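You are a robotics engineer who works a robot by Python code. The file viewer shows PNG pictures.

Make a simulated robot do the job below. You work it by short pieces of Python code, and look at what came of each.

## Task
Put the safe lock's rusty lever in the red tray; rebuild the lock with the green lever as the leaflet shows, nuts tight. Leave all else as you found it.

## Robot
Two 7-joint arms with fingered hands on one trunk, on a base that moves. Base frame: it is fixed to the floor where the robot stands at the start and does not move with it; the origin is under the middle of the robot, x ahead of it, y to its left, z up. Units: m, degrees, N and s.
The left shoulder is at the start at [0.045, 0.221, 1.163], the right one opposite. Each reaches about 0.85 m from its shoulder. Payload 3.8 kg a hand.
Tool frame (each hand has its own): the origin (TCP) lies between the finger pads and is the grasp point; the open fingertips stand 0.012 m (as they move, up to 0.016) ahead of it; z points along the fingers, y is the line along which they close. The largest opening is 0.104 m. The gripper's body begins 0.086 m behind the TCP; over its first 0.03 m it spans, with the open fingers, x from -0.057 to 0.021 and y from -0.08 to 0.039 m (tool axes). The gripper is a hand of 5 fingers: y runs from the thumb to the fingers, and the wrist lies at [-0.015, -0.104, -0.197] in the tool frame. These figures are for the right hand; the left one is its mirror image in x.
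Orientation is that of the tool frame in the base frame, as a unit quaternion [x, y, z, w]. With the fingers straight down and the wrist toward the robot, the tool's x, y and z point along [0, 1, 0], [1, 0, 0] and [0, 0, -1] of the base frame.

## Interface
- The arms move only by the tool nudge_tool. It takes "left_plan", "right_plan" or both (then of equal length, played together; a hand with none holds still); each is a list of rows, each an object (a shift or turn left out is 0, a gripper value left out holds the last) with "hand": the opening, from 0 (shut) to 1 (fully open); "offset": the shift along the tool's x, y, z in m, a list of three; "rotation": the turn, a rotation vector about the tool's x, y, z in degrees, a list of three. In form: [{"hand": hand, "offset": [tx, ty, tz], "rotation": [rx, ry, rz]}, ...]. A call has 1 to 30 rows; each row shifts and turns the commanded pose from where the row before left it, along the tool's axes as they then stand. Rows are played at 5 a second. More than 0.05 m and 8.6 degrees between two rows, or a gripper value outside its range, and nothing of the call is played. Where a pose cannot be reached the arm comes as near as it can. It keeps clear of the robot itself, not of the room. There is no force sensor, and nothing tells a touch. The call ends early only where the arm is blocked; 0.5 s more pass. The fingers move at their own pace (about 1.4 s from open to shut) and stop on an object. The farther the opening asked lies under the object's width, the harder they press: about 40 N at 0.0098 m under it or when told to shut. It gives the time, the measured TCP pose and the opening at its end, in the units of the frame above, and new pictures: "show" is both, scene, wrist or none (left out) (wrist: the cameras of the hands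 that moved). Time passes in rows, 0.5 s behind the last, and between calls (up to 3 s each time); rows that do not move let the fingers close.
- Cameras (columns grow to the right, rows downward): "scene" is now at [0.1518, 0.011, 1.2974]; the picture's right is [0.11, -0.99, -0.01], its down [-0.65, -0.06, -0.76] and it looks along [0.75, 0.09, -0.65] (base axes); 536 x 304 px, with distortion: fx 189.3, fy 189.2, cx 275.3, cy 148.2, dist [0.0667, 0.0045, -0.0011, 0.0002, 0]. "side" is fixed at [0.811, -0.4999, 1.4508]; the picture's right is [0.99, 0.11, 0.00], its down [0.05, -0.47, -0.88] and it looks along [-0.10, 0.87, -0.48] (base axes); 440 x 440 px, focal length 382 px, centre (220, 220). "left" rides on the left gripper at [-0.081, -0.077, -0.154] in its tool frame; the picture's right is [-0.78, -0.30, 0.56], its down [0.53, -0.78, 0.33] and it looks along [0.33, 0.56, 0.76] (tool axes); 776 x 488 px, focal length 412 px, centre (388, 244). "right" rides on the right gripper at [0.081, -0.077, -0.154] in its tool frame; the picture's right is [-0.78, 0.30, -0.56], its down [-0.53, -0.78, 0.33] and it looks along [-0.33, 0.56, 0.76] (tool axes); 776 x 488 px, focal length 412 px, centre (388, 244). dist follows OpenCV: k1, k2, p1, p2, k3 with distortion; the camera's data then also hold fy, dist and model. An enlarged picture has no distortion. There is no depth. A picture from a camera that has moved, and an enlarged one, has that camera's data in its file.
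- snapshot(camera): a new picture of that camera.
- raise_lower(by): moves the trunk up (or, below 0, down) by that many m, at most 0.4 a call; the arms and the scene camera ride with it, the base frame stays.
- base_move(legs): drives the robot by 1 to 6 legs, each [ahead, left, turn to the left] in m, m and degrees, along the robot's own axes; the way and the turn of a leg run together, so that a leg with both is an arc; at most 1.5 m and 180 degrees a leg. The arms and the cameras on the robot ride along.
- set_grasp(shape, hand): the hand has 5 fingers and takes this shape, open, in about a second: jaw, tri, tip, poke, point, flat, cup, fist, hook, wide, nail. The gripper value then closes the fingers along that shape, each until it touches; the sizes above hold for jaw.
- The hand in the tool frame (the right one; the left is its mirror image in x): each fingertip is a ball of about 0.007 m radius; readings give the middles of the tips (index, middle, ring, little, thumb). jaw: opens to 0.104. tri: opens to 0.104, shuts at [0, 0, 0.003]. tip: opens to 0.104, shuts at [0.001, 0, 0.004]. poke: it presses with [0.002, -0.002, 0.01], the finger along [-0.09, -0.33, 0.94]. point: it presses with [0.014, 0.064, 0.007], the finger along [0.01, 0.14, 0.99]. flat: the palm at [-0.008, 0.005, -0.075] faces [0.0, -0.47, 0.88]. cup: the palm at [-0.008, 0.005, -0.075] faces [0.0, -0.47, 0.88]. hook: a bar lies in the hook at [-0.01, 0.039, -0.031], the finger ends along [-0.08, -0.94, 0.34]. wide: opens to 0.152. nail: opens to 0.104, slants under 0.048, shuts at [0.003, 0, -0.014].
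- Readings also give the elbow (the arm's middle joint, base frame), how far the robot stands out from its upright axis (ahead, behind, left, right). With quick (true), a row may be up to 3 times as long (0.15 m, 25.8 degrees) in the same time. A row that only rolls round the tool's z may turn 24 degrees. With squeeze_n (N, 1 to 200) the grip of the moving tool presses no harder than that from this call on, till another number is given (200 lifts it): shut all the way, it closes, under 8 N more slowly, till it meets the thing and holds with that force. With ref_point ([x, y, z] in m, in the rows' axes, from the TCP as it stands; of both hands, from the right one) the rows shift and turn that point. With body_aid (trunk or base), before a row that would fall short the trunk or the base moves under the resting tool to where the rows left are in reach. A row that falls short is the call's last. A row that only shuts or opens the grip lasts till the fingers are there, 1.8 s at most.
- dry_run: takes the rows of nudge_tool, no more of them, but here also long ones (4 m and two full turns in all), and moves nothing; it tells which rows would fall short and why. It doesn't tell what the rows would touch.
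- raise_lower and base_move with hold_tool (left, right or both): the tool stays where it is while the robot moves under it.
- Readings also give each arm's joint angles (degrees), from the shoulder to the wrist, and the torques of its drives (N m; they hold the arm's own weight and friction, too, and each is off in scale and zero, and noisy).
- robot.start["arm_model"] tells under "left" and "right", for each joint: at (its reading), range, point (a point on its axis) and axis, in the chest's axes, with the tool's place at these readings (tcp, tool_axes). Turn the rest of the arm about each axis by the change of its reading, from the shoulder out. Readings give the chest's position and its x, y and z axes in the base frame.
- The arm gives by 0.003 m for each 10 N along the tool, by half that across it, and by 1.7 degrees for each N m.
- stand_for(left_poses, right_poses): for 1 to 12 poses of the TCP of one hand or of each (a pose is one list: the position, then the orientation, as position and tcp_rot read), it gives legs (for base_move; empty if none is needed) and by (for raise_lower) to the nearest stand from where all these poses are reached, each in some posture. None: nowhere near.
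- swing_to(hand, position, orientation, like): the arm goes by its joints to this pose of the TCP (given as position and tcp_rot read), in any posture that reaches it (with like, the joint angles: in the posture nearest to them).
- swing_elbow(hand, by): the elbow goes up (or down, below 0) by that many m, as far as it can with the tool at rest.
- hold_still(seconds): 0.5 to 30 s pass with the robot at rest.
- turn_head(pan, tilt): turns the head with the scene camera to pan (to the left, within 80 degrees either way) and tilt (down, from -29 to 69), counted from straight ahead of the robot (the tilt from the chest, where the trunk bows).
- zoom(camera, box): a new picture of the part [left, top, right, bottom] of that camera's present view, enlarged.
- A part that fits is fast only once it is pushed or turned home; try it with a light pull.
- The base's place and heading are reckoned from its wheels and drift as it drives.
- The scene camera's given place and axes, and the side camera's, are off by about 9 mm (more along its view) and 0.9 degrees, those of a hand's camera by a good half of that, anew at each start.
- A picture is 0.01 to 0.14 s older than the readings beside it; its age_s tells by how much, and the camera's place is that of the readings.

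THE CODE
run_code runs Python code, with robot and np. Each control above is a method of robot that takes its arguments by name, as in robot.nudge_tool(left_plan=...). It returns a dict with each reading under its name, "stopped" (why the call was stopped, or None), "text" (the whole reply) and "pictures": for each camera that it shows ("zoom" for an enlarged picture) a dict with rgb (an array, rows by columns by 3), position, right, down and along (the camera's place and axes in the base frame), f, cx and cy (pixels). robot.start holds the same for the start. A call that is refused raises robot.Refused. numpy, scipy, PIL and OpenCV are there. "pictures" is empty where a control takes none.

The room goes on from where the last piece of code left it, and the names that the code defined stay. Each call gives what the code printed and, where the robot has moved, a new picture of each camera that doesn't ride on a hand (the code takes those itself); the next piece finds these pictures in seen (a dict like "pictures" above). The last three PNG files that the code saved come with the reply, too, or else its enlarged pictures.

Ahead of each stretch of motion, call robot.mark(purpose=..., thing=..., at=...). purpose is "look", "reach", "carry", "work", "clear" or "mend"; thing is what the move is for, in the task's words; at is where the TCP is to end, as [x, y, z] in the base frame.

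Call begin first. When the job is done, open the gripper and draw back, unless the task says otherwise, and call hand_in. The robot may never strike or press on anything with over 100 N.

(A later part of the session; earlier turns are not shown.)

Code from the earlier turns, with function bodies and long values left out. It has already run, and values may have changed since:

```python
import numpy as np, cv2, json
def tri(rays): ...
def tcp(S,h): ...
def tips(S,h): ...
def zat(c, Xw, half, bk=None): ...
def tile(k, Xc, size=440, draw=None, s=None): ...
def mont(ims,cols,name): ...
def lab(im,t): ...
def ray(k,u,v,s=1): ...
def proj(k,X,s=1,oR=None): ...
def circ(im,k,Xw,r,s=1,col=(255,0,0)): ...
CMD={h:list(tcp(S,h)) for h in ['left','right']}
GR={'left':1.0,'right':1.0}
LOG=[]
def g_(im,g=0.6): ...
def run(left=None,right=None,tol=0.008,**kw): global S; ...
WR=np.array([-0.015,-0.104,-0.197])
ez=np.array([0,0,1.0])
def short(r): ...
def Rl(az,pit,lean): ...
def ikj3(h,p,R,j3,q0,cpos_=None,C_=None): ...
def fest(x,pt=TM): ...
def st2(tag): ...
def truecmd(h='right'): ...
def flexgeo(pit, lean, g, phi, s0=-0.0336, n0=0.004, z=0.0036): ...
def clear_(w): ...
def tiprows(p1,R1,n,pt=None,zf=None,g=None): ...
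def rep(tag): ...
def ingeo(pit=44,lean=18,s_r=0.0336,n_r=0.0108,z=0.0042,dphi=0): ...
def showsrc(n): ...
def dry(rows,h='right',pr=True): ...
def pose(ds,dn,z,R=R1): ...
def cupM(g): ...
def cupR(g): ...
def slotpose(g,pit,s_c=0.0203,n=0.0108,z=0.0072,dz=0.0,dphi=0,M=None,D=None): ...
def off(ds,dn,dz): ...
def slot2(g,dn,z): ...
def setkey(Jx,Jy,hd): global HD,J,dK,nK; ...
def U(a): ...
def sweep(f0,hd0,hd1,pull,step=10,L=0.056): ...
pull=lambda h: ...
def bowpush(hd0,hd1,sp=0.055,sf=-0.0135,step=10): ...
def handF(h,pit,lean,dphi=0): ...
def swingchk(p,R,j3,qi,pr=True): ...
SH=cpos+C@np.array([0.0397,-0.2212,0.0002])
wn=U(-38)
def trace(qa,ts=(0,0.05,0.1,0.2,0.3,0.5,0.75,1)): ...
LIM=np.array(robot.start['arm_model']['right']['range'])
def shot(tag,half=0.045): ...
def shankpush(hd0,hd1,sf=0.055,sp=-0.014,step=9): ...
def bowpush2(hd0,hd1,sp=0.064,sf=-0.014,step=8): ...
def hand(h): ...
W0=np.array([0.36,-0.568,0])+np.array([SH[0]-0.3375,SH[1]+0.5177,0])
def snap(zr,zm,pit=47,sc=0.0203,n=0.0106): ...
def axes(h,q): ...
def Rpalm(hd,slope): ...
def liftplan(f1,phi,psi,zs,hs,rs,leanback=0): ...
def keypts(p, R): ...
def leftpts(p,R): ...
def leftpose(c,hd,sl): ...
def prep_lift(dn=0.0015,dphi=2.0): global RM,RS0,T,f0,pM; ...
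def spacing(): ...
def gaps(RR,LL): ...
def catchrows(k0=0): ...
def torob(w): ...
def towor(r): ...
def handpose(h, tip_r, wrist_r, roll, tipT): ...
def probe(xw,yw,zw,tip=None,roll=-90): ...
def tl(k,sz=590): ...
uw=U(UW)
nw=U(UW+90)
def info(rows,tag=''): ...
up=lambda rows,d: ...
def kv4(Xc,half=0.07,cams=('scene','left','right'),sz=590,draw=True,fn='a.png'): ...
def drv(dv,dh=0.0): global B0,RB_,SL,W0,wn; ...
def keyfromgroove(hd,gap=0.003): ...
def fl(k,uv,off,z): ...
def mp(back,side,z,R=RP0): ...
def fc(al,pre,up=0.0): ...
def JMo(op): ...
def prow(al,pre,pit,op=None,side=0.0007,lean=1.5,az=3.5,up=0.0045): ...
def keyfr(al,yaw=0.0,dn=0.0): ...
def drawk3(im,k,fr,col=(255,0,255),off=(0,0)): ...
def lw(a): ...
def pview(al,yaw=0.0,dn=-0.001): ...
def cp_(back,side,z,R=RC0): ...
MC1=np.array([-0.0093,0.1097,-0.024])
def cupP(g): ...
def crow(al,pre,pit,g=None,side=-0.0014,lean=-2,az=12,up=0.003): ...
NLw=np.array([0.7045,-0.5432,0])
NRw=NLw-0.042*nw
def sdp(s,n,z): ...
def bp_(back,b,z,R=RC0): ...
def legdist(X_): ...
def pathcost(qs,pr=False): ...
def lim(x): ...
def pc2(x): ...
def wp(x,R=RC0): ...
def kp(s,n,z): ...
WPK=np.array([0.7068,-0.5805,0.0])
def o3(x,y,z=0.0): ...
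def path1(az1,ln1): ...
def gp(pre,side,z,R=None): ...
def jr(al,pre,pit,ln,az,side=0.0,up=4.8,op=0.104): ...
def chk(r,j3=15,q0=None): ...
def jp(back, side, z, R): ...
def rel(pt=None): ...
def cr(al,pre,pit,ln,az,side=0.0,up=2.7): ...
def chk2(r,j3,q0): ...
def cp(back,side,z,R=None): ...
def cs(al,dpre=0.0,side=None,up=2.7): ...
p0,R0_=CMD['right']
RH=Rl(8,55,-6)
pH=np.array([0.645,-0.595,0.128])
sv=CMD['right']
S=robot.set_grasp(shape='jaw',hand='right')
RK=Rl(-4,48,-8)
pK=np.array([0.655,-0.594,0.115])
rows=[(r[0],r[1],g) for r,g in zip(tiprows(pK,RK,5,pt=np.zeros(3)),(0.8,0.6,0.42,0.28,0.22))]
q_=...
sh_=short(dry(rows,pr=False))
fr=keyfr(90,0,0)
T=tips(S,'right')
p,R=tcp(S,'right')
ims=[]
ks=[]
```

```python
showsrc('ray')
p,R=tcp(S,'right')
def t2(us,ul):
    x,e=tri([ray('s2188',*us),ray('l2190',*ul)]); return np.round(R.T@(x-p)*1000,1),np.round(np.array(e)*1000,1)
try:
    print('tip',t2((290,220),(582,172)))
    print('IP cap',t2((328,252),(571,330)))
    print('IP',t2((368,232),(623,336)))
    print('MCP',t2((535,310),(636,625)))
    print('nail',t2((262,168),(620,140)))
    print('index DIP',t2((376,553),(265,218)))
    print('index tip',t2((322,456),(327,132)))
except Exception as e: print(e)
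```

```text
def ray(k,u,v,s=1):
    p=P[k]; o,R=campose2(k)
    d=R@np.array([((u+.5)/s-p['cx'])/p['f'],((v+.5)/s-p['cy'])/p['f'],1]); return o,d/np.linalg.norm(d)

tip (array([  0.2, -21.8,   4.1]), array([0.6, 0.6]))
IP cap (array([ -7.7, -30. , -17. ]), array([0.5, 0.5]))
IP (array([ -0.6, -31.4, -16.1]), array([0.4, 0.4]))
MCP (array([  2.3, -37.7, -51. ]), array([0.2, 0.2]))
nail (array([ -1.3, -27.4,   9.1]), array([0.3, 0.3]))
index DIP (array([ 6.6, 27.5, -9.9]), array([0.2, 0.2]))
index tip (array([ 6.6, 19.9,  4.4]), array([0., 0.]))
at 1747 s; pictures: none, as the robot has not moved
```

```python
print(LIM.tolist())
TT=np.array([-0.0003,-0.022,0.0034]); GRV=np.array([-0.0026,0.0192,0.0041])
THB=np.array([[-0.0003,-0.022,0.0034],[-0.0005,-0.0267,-0.006],[-0.0006,-0.0314,-0.0161],[0.001,-0.0345,-0.033],[0.0023,-0.0377,-0.051],[0.002,-0.035,-0.075],[0,-0.03,-0.1],[-0.0277,0.0193,0.0002],[-0.0434,0.0213,-0.0116]]); THR=np.array([7,7.6,9,9.5,12,16,20,8,8])/1000
def W(u,n,z): return WPK+uw*u/1000-nw*n/1000+ez*z/1000     # u into the leg, n to the right of the key's axis
def unw(x): return np.round([(x-WPK)@uw*1000,-(x-WPK)@nw*1000,x[2]*1000],1)
def hp(u,n,z,R,g=None): return (W(u,n,z)-R@TT,R,g)
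def chk3(r,j3,q0):
    w=r[0]+r[1]@WR; qq,e=ikj3('right',r[0],r[1],j3,q0)
    print(qq.round(),'sw %.4f'%np.linalg.norm(w-SH),'wheel',int((w[:2]-W0[:2])@wn[:2]*1000),'thumb',np.round((legdist(THB@r[1].T+r[0])-THR)*1000),'wrist',int((legdist(w[None])[0]-0.045)*1000),'groove',unw(r[0]+r[1]@GRV)); return qq
def kf(al):
    t=np.radians(al); a=-np.cos(t)*uw+np.sin(t)*ez; m=np.sin(t)*uw+np.cos(t)*ez; return WPK-0.0083*uw+0.004*m+0.0255*a,a,-nw,m
def gq(al,s,R,yf=0.0192,n=0.0,g=None):
    J_,a,b,m=kf(al); return (J_+s/1000*a+n/1000*b-0.0069*m-R@np.array([-0.0026,yf,0.0041]),R,g)
q_=np.array(S['right_joint angles'],float)
for az,pit,ln in ((-4,48,-8),(0,48,-8),(-4,48,-5),(-2,45,-6),(-2,52,-6)):
    print(az,pit,ln,end=' '); chk3(hp(7.5,13.5,87,Rl(az,pit,ln)),10,q_)
for al,pit,az,ln in ((60,35,3.5,0),(60,35,8,0),(62,36,8,0),(60,40,6,0),(58,40,6,2),(56,42,6,2)):
    for yf in (0.0192,0.0085):
        print(al,pit,az,ln,yf,end=' '); chk3(gq(al,51,Rl(az,pit,ln),yf),10,q_)
```

```text
[[-66.0, 170.0], [-23.0, 147.0], [-147.0, 147.0], [2.0, 144.0], [-164.0, 164.0], [-115.0, 115.0], [-172.0, 172.0]]
-4 48 -8 [ 25.  10.  10.  31.  52. -23. 137.] sw 0.6139 wheel 122 thumb [ 2.  2.  1.  8. 15. 29. 46. 10. 18.] wrist 42 groove [-18.5   3.4  56.5]
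0 48 -8 [ 26.  11.  10.  29.  54. -24. 130.] sw 0.6154 wheel 126 thumb [ 2.  2.  2.  8. 16. 30. 46. 13. 22.] wrist 43 groove [-19.1   5.3  56.5]
-4 48 -5 [ 24.   9.  10.  33.  42. -22. 145.] sw 0.6118 wheel 116 thumb [ 2.  1.  0.  6. 14. 28. 45. 10. 18.] wrist 41 groove [-18.7   5.   56.2]
-2 45 -6 [ 25.  10.  10.  34.  40. -26. 146.] sw 0.6110 wheel 129 thumb [ 2.  2.  1.  6. 13. 26. 41. 13. 21.] wrist 31 groove [-20.5   5.4  57.8]
-2 52 -6 [ 26.  10.  10.  27.  63. -18. 123.] sw 0.6170 wheel 109 thumb [ 2.  2.  1.  8. 17. 32. 50.  9. 18.] wrist 54 groove [-16.7   5.4  54.5]
60 35 3.5 0 0.0192 [ 21.   7.  10.  44.  14. -38. 164.] sw 0.5970 wheel 122 thumb [ 9. 10. 10. 17. 22. 34. 48. 43. 52.] wrist 18 groove [-49.1   0.   64.8]
60 35 3.5 0 0.0085 [ 21.   7.  10.  42.  14. -36. 163.] sw 0.6009 wheel 116 thumb [17. 18. 19. 26. 31. 43. 57. 52. 61.] wrist 27 groove [-57.8   0.   58.7]
60 35 8 0 0.0192 [ 21.   7.  10.  44.  14. -38. 160.] sw 0.5970 wheel 122 thumb [ 9. 10. 10. 17. 22. 34. 48. 45. 55.] wrist 19 groove [-49.1   0.   64.8]
60 35 8 0 0.0085 [ 21.   7.  10.  42.  15. -36. 159.] sw 0.6010 wheel 116 thumb [17. 18. 19. 25. 30. 42. 57. 54. 64.] wrist 28 groove [-57.8   0.7  58.7]
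62 36 8 0 0.0192 [ 20.   7.  10.  45.  14. -38. 159.] sw 0.5956 wheel 121 thumb [ 7.  8.  9. 15. 21. 33. 48. 43. 53.] wrist 21 groove [-46.8   0.   66.2]
62 36 8 0 0.0085 [ 20.   7.  10.  42.  15. -36. 158.] sw 0.5998 wheel 115 thumb [15. 17. 17. 24. 29. 42. 57. 52. 62.] wrist 29 groove [-55.4   0.7  59.9]
60 40 6 0 0.0192 [ 18.   7.  10.  46.  18. -32. 159.] sw 0.5947 wheel 108 thumb [11. 13. 14. 22. 29. 42. 58. 45. 55.] wrist 39 groove [-49.1   0.   64.8]
60 40 6 0 0.0085 [ 19.   7.  10.  43.  19. -30. 157.] sw 0.5998 wheel 102 thumb [19. 21. 22. 30. 37. 50. 66. 53. 63.] wrist 47 groove [-57.3   0.4  57.9]
58 40 6 2 0.0192 [ 18.   6.  10.  46.  13. -31. 162.] sw 0.5948 wheel 100 thumb [13. 15. 17. 24. 31. 45. 61. 47. 57.] wrist 42 groove [-51.3  -0.   63.3]
58 40 6 2 0.0085 [ 19.   6.  10.  42.  14. -29. 161.] sw 0.6000 wheel 94 thumb [21. 23. 25. 33. 39. 53. 69. 55. 65.] wrist 50 groove [-59.5   0.6  56.5]
56 42 6 2 0.0192 [ 17.   6.  10.  45.  15. -28. 161.] sw 0.5957 wheel 93 thumb [16. 19. 20. 29. 36. 50. 67. 49. 59.] wrist 52 groove [-53.5  -0.   61.8]
56 42 6 2 0.0085 [ 18.   6.  10.  41.  16. -26. 159.] sw 0.6013 wheel 87 thumb [24. 26. 28. 37. 44. 58. 75. 57. 67.] wrist 60 groove [-61.4   0.6  54.6]
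at 1747 s; pictures: none, as the robot has not moved
```

```python
print(unw(CMD['right'][0]+CMD['right'][1]@TT))
rows=[hp(-29,16.5,126,RK),hp(-19,16.3,120,RK),hp(-9,16,113,RK),hp(-1,15.6,107.5,RK),hp(4,15.2,103.5,RK),hp(6,15,101,RK)]
sh_=short(dry(rows,pr=False)); assert sh_=='OK',sh_
robot.mark(purpose='mend',thing='key',at=[float(a) for a in hp(7,14,87,RK)[0]])
run(right=rows); T=st2('over')
def drawleg(im,k,col=(0,255,0)):
    for b in (NRw,NLw,NRw+0.042*uw):
        for z in np.arange(0,0.16,0.005):
            u=proj(k,b+z*ez)
            if abs(u[0])<2000 and abs(u[1])<2000: cv2.circle(im,(int(u[0]),int(u[1])),1,col,-1)
def hv(al=90,Xc=None,hf=0.04,cams=('scene','right','left'),fr=None):
    T=tips(S,'right'); ims=[]; ks=[]; fr=kf(al) if fr is None else fr; Xc=fr[0]+0.045*fr[1] if Xc is None else Xc
    for c in cams:
        kk=zat(c,Xc,hf); im=np.ascontiguousarray(g_(tile(kk,None,880),0.5)); lab(im,kk); drawk3(im,kk,fr); drawleg(im,kk); ks.append(kk)
        for i in (0,1,4): circ(im,kk,T[i],0.007,1,(0,255,255))
        ims.append(im)
    mont(ims,2,'a.png'); print(ks,'thumb',unw(T[4]),'index',unw(T[0]),'middle',unw(T[1]),'F',fest(LOG[-1],np.zeros(3))[1])
hv(90,W(-6,6,80),0.04,('scene','right'))
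```

```text
[-35.6  14.2 129. ]
right t=1749.0 cmd=[ 0.6966 -0.5922  0.087 ] err_mm=[-0.6 -0.4 -0.3] err_deg=[ 0.06 -0.02  0.04] w=0.0226 q=[18.3, 10.9, 7.8, 43.1, 45.3, -26.9, 148.1] tq=[0.91, 4.41, 2.4, 3.14, 0.13, 0.26, 0.14] stopped=None
over tool mid [-0.0107, 0.018, 0.004] ring [-0.0277, 0.0193, 0.0002] sp 17.5 | mid (-6.7, -2.5, 72.3) ring (-5.2, -19.4, 76.2) | lean -8.1 pitch 48.0
['s2192', 'r2194'] thumb [ 3.8 15.9 99.1] index [-21.9  13.6  68.9] middle [-18.8  -2.5  72.3] F [-1.   0.4  3.3]
at 1749 s; pictures: scene, side, a.png
```

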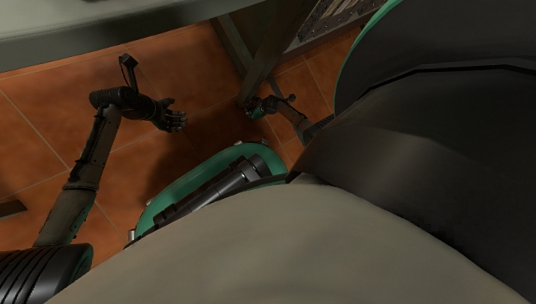

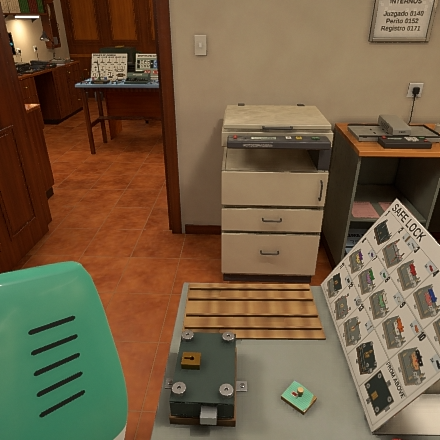

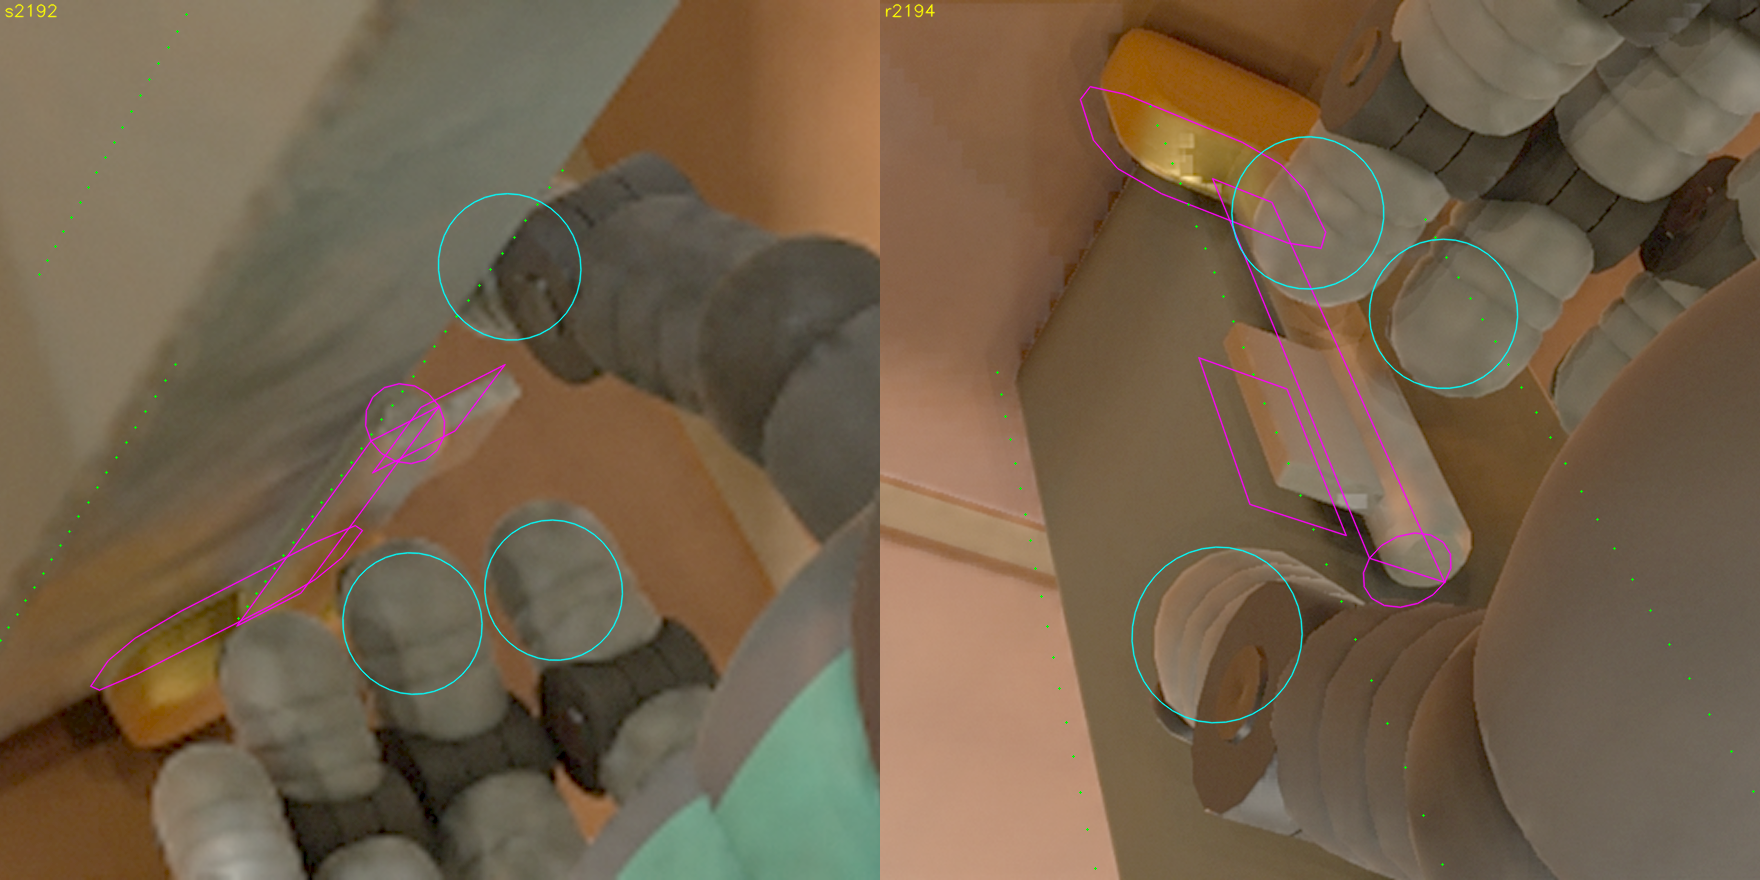

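```python
rows=[hp(6.8,14.3,98.5,RK),hp(7.3,13.8,94.5,RK),hp(7.3,13.5,90.5,RK),hp(7,13.4,88,RK),hp(6.6,13.4,87,RK)]
sh_=short(dry(rows,pr=False)); assert sh_=='OK',sh_
run(right=rows); T=st2('hook'); print(S['right_fingertips'])
hv(90,W(-6,6,72),0.04,('scene','right'))
```

```text
right t=1750.6 cmd=[ 0.6971 -0.5906  0.073 ] err_mm=[-0.1  0.  -0.8] err_deg=[ 0.06 -0.02  0.04] w=0.0226 q=[23.9, 10.8, 7.9, 32.4, 52.6, -23.4, 138.6] tq=[1.96, 4.63, 2.43, 2.82, 0.05, 0.23, 0.1] stopped=None
hook tool mid [-0.0107, 0.018, 0.004] ring [-0.0277, 0.0193, 0.0002] sp 17.5 | mid (-7.8, -4.4, 57.8) ring (-6.3, -21.4, 61.7) | lean -8.1 pitch 48.0
[[0.006, 0.0194, 0.004], [-0.0107, 0.018, 0.004], [-0.0277, 0.0193, 0.0002], [-0.043, 0.0204, -0.0122], [0.0007, -0.0199, 0.0033]]
['s2196', 'r2198'] thumb [ 4.9 14.  84.6] index [-20.8  11.7  54.4] middle [-17.7  -4.4  57.8] F [-1.4  0.5  3.7]
at 1751 s; pictures: scene, side, a.png
```

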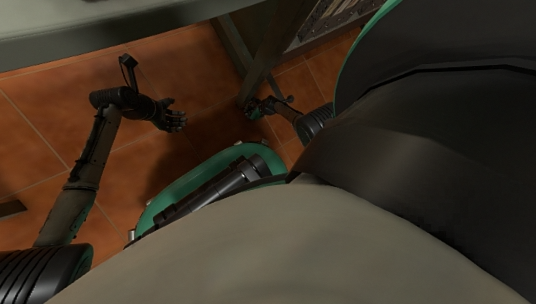

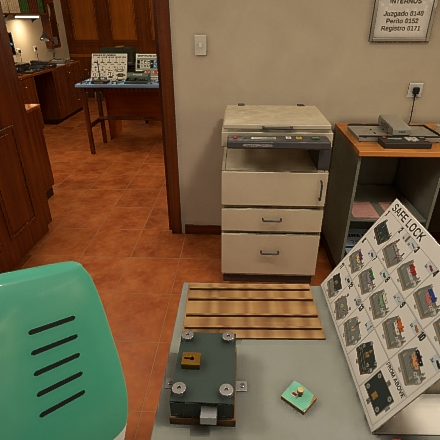

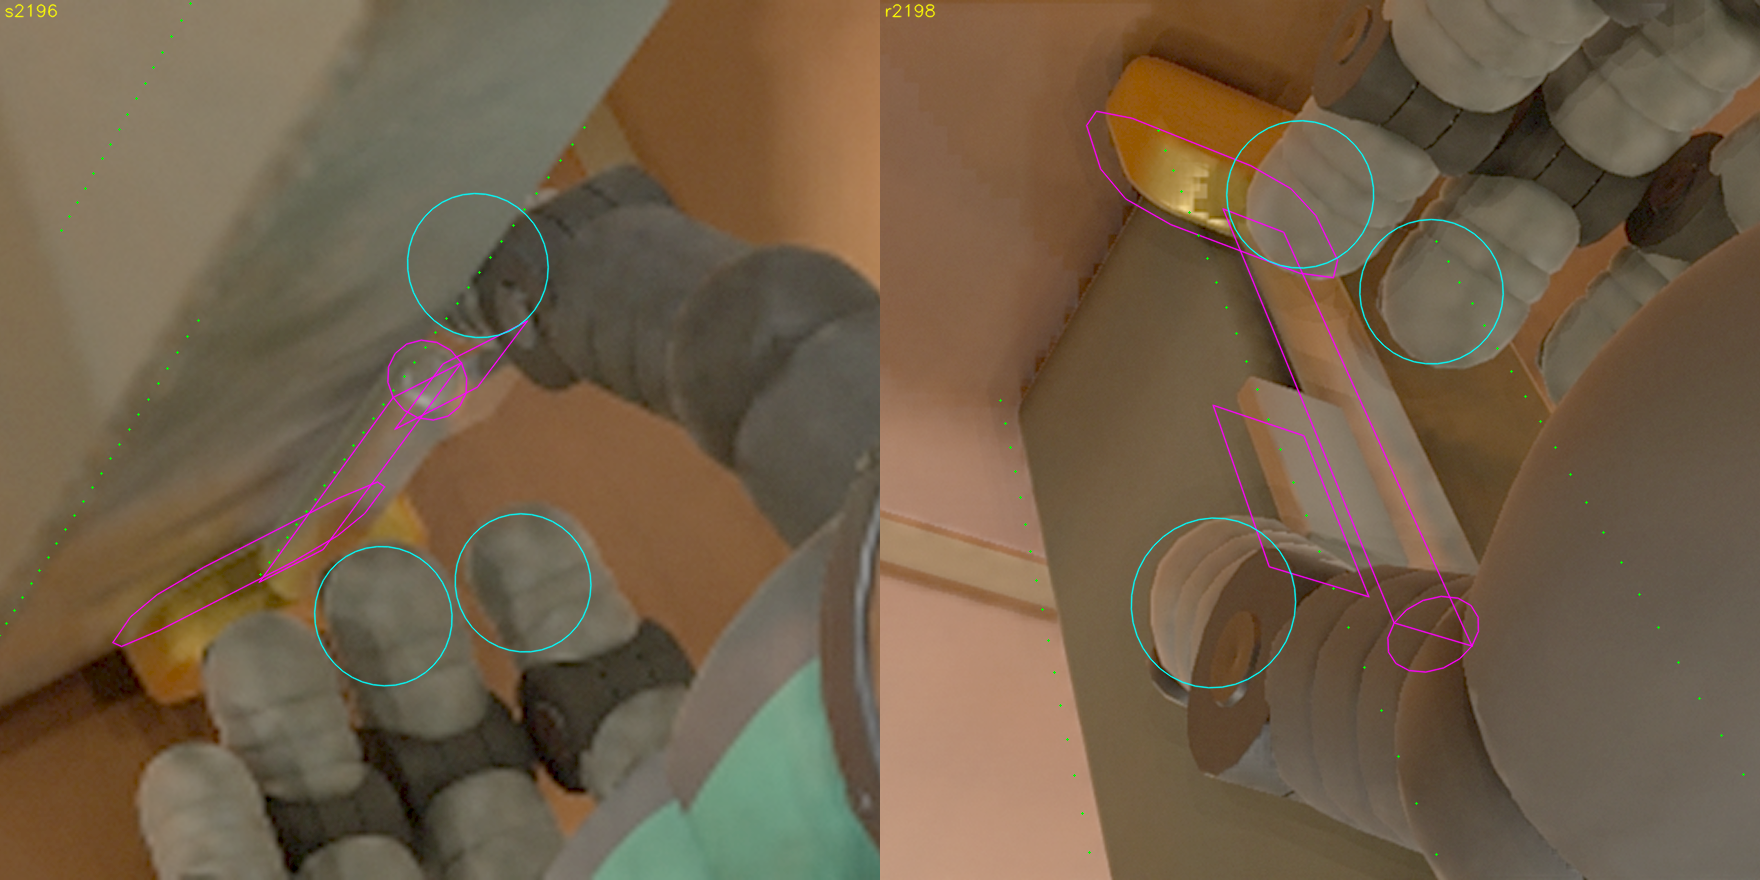

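```python
rows=[hp(*x,RK) for x in ((5,13.0,87),(2.5,12.3,87),(-0.3,11.3,87),(-3,10.2,86.8),(-5.3,9.5,86.6),(-7.2,9.2,86.4),(-8.6,9.1,86.3),(-9.4,9.1,86.2))]
sh_=short(dry(rows,pr=False)); assert sh_=='OK',sh_
robot.mark(purpose='mend',thing='key',at=[float(a) for a in rows[-1][0]])
run(right=rows); T=st2('tip'); print(S['right_fingertips'])
hv(67,None,0.05)
```

```text
right t=1752.4 cmd=[ 0.6809 -0.5873  0.0722] err_mm=[-0.4 -0.2  0.2] err_deg=[ 0.06 -0.02  0.04] w=0.0222 q=[21.1, 10.1, 8.2, 34.9, 52.7, -22.9, 138.4] tq=[0.98, 4.86, 2.48, 2.89, 0.08, 0.26, 0.07] stopped=None
tip tool mid [-0.0107, 0.018, 0.004] ring [-0.0277, 0.0193, 0.0002] sp 17.5 | mid (8.5, -8.5, 58.0) ring (10.0, -25.5, 61.9) | lean -8.1 pitch 48.0
[[0.006, 0.0194, 0.004], [-0.0107, 0.018, 0.004], [-0.0277, 0.0193, 0.0002], [-0.043, 0.0204, -0.0122], [0.0004, -0.0189, 0.0042]]
['s2200', 'r2202', 'l2204'] thumb [-11.3   9.4  83.5] index [-37.1   7.6  54.6] middle [-34.   -8.5  58. ] F [ 0.3  0.5 -1.6]
at 1752 s; pictures: scene, side, a.png
```

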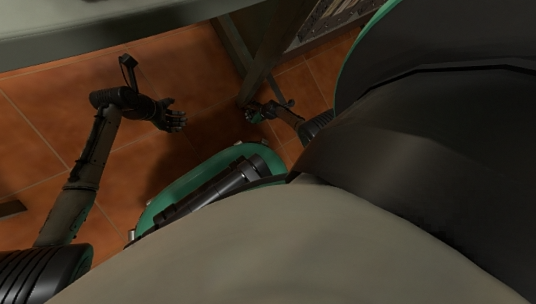

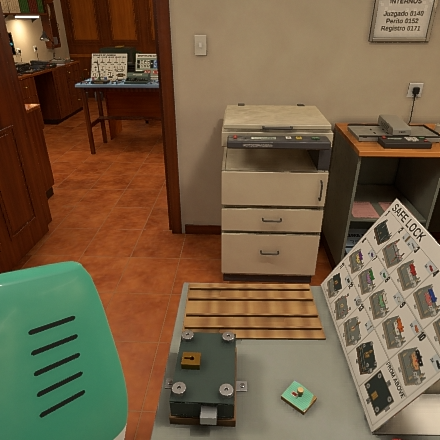

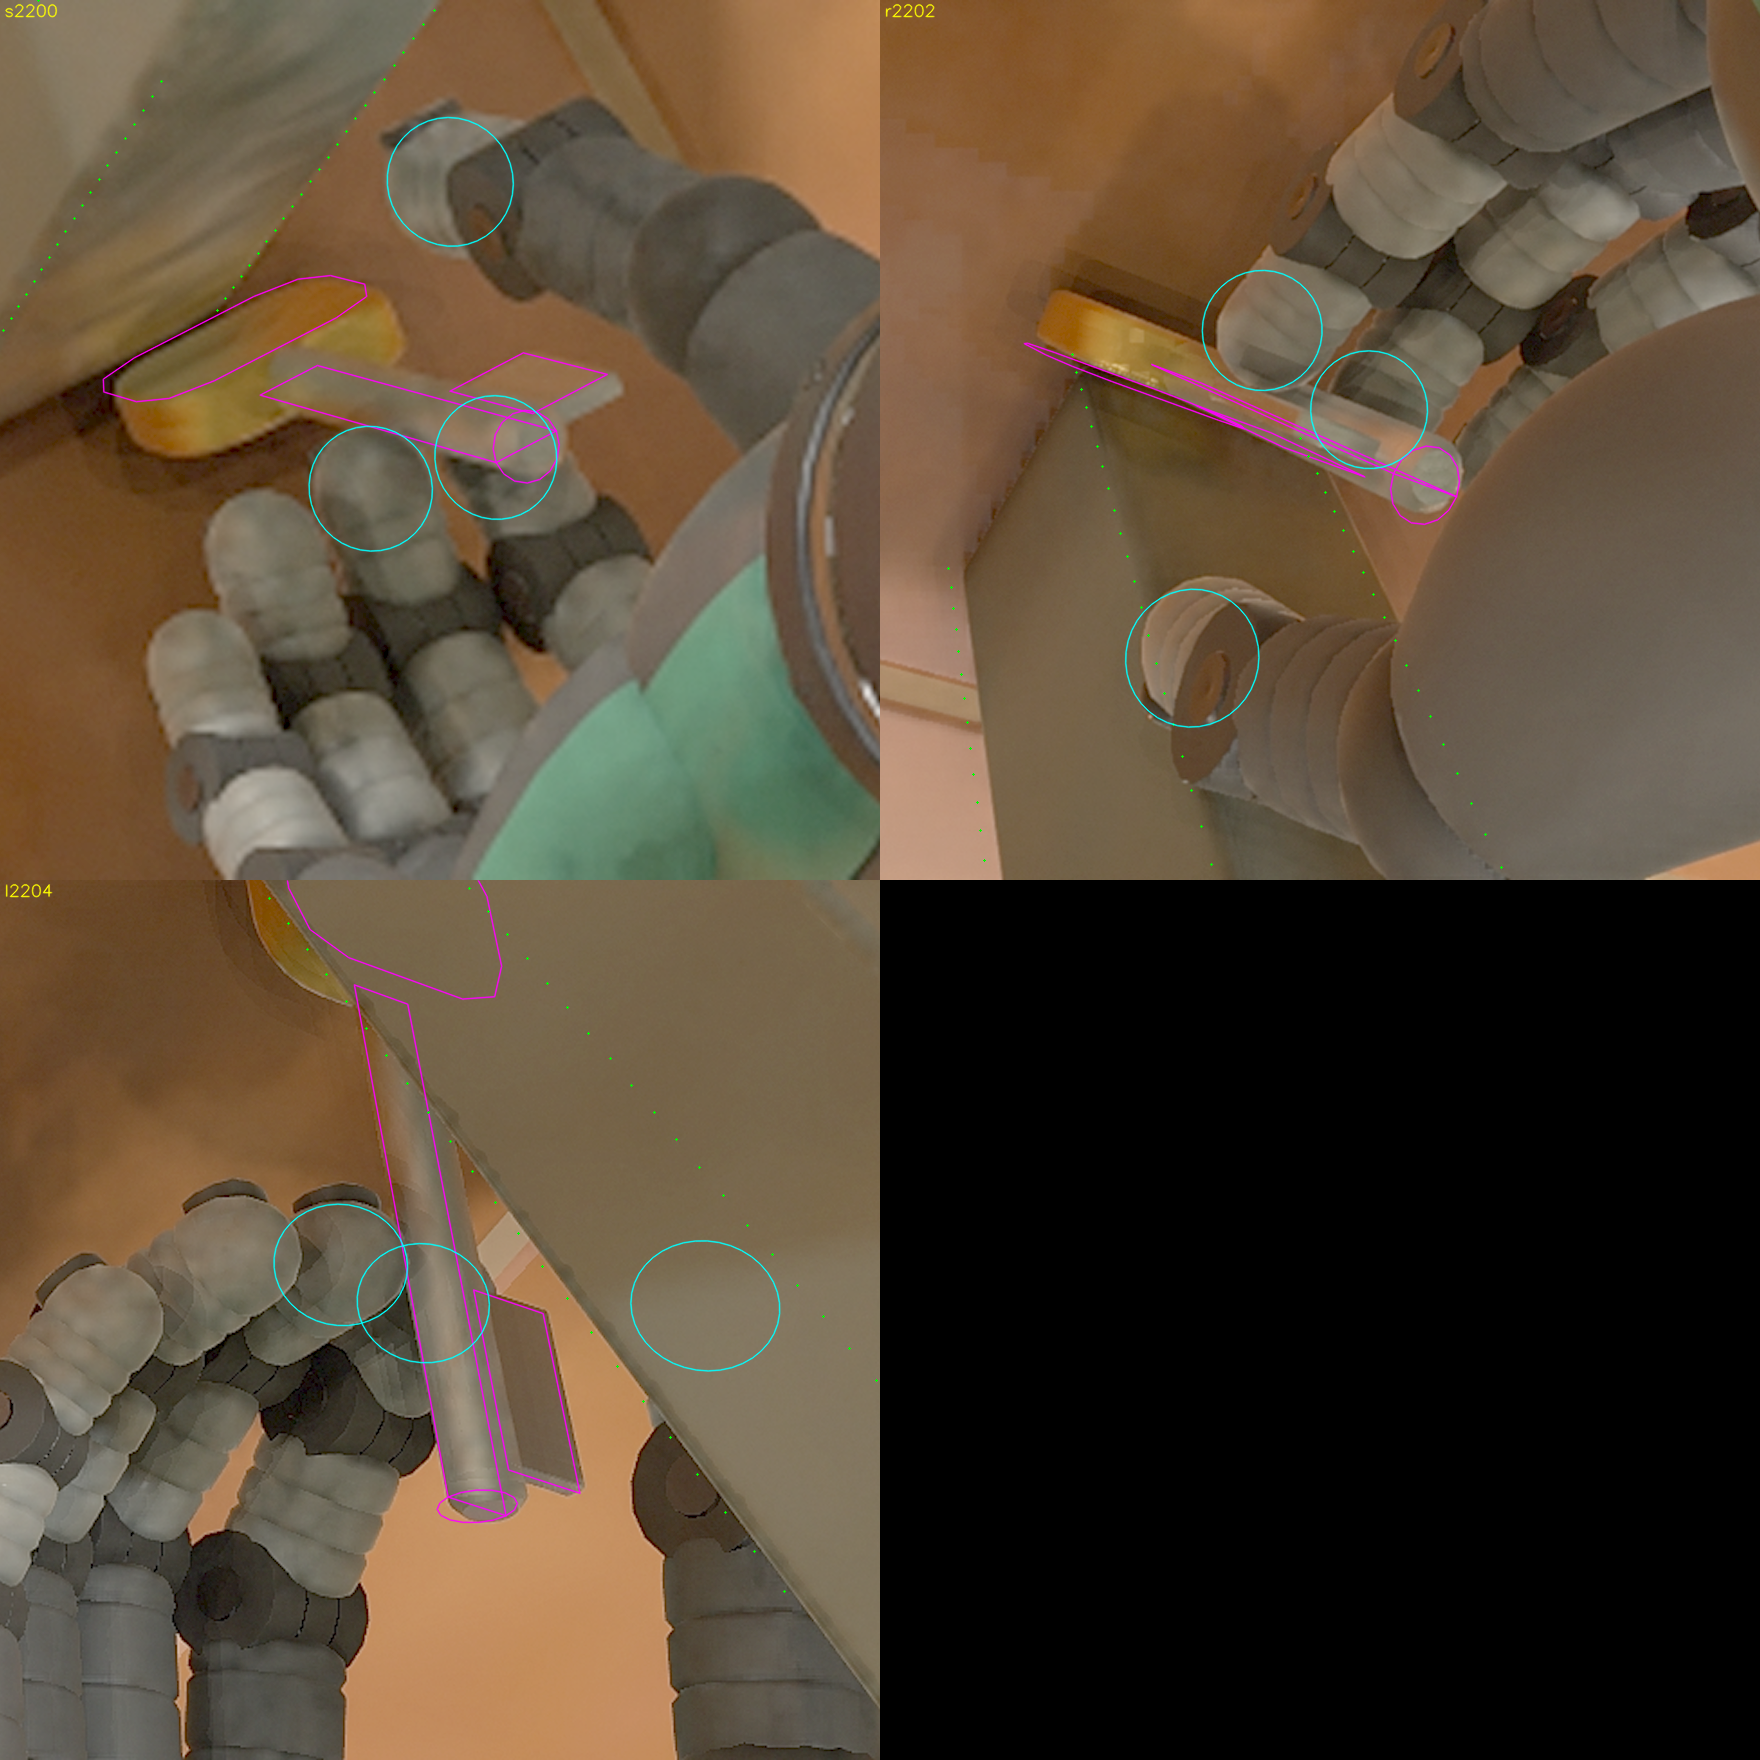

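```python
def gq2(al,s,pit,g,n=-1.0,az=-4,ln=-8):
    R=Rl(az,pit,ln); J_,a,b,m=kf(al); yf=0.0072+0.052*g
    return (J_+s/1000*a+n/1000*b-0.0067*m-R@np.array([-0.0024,yf,0.004]),R,g)
r0=gq2(67.2,36.3,48,0.22); print('start diff',np.round((r0[0]-CMD['right'][0])*1000,1))
N=10; rows=[]
for i in range(1,N+1):
    t=i/N; t=0.5*t+0.5*(0.5-0.5*np.cos(np.pi*t)); g=0.22+(0.13-0.22)*t
    r=gq2(67.2+(57.5-67.2)*t,36.3+(50-36.3)*t,48+(34-48)*t,g); rows.append((r[0]+(CMD['right'][0]-r0[0])*(1-t),r[1],0.22 if i<4 else 0.175 if i<7 else 0.13))
q_=np.array(S['right_joint angles'],float)
for r in rows[1::2]: q_=chk3(r,8,q_)
sh_=short(dry(rows,pr=False)); assert sh_=='OK',sh_
robot.mark(purpose='mend',thing='key',at=[float(a) for a in rows[-1][0]])
run(right=rows); T=st2('seat'); print(S['right_fingertips'])
hv(58,None,0.05)
```

```text
start diff [ 0.3  0.3 -0.3]
[ 21.  10.   8.  35.  48. -25. 143.] sw 0.6091 wheel 111 thumb [ 5.  8. 11. 21. 29. 44. 61. 30. 38.] wrist 54 groove [-38.   -1.2  56.4]
[ 21.  10.   8.  37.  42. -29. 149.] sw 0.6074 wheel 118 thumb [ 7. 10. 12. 21. 29. 43. 59. 34. 41.] wrist 45 groove [-42.3  -1.4  57.3]
[ 22.  11.   8.  38.  38. -33. 153.] sw 0.6065 wheel 126 thumb [10. 12. 14. 23. 30. 43. 58. 39. 46.] wrist 36 groove [-47.4  -1.7  58.2]
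[ 23.  11.   8.  37.  35. -36. 155.] sw 0.6066 wheel 134 thumb [13. 15. 16. 24. 30. 42. 56. 43. 50.] wrist 29 groove [-52.1  -2.   58.9]
[ 24.  11.   8.  37.  33. -39. 157.] sw 0.6071 wheel 138 thumb [16. 17. 18. 25. 31. 42. 56. 46. 53.] wrist 24 groove [-55.3  -2.2  59.3]
right t=1754.9 cmd=[ 0.6647 -0.5872  0.0729] err_mm=[ 0.3 -1.1  1.1] err_deg=[-0.12 -0.03 -0.13] w=0.0113 q=[22.9, 12.0, 5.5, 37.9, 35.0, -38.5, 158.2] tq=[2.08, 4.7, 2.34, 3.39, 0.16, -0.08, 0.13] stopped=None
seat tool mid [-0.0109, 0.0127, 0.0042] ring [-0.0266, 0.0106, -0.0002] sp 16.4 | mid (23.2, -8.0, 65.0) ring (21.9, -22.8, 71.9) | lean -7.9 pitch 34.0
[[0.0059, 0.0136, 0.0048], [-0.0109, 0.0127, 0.0042], [-0.0266, 0.0106, -0.0002], [-0.043, 0.0136, -0.012], [0.0002, -0.0114, 0.002]]
['s2206', 'r2208', 'l2210'] thumb [-31.8   7.5  78.7] index [-51.3   8.3  61.7] middle [-48.7  -8.   65. ] F [-0.5 -0.6 -0.1]
at 1755 s; pictures: scene, side, a.png
```

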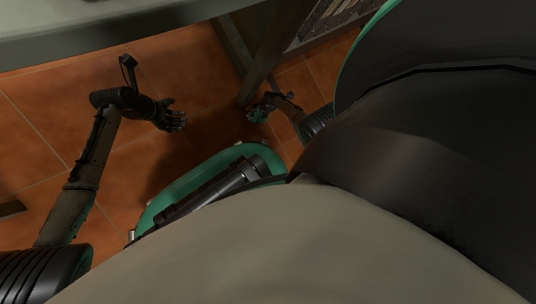

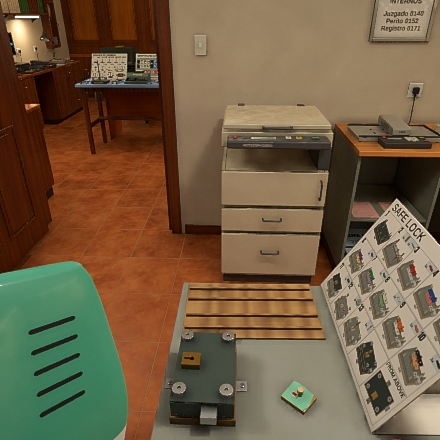

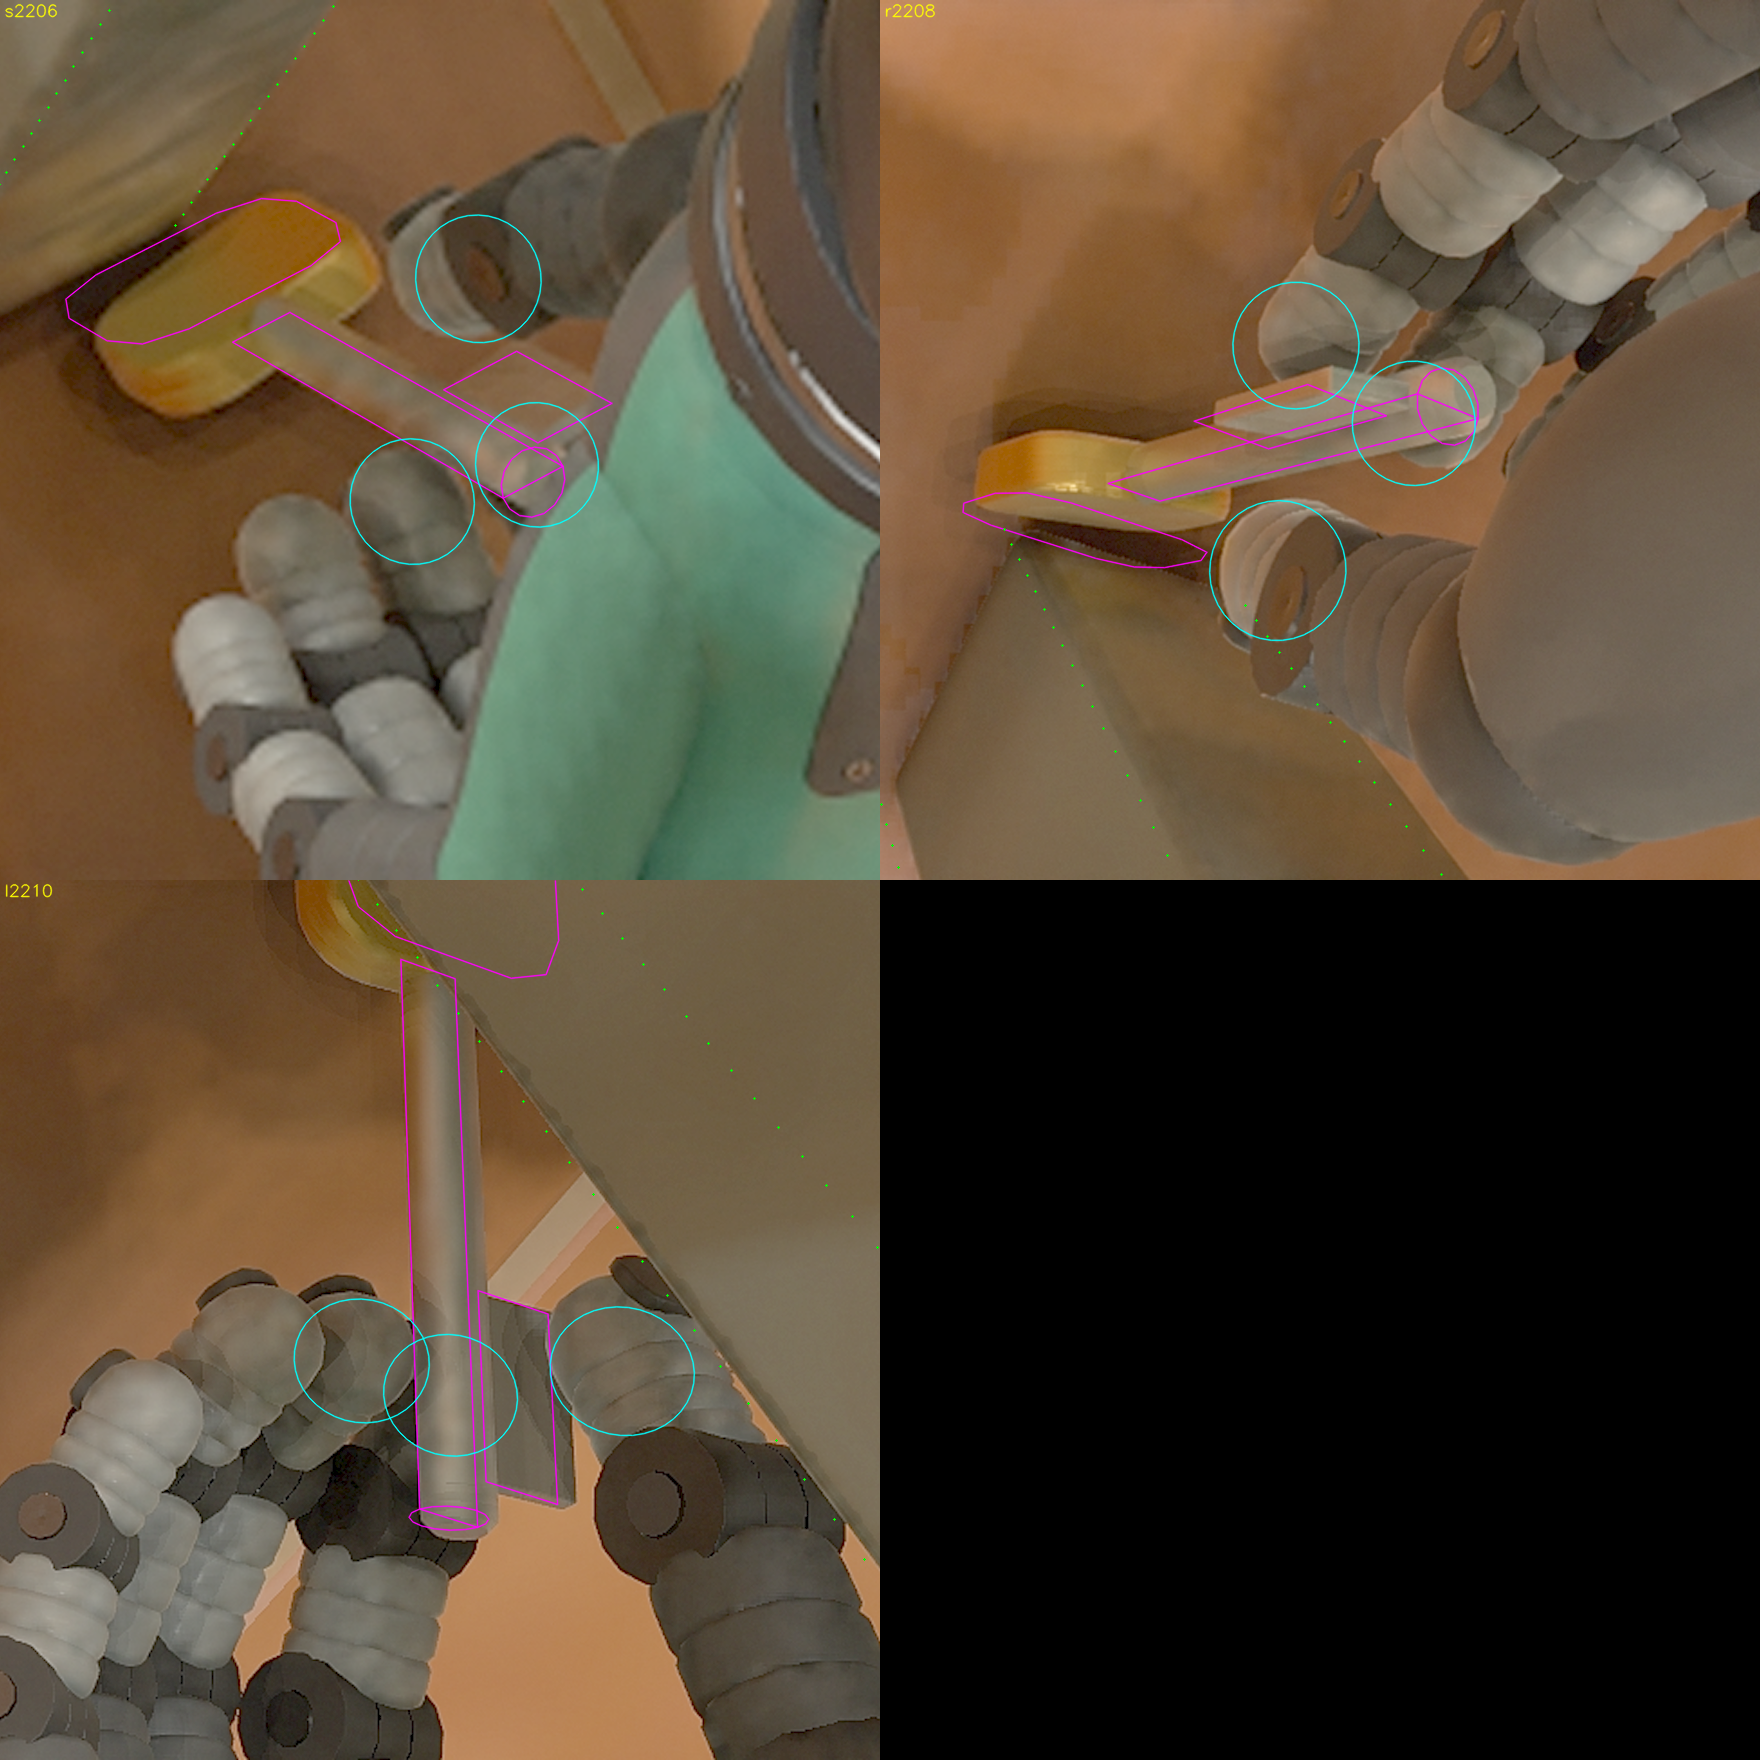

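```python
p0,R0_=CMD['right']
robot.mark(purpose='mend',thing='key',at=[float(a) for a in p0])
run(right=[(p0,R0_,0.0),(p0,R0_,0.0)],squeeze_n=7); T=st2('pinch'); print(S['right_fingertips'],S['right_gripper_width'])
hv(60,None,0.05)
```

```text
right t=1756.4 cmd=[ 0.6647 -0.5872  0.0729] err_mm=[-0.8  0.3 -0.4] err_deg=[-0.07 -0.02 -0.29] w=0.0 q=[23.1, 12.0, 5.5, 37.5, 35.1, -38.4, 158.0] tq=[1.94, 5.0, 2.37, 2.78, -0.04, -0.03, 0.11] stopped=None
pinch tool mid [-0.0108, 0.0069, 0.004] ring [-0.0275, 0.0014, -0.0003] sp 18.1 | mid (19.6, -8.3, 66.9) ring (15.3, -23.5, 75.8) | lean -7.9 pitch 34.0
[[0.0069, 0.0058, 0.005], [-0.0108, 0.0069, 0.004], [-0.0275, 0.0014, -0.0003], [-0.0434, 0.0036, -0.012], [0.0, -0.0066, 0.0029]] 0.0
['s2212', 'r2214', 'l2216'] thumb [-36.2   4.9  73.8] index [-46.    9.3  64.2] middle [-45.1  -8.3  66.9] F [-0.7  0.3  3.1]
at 1756 s; pictures: scene, side, a.png
```

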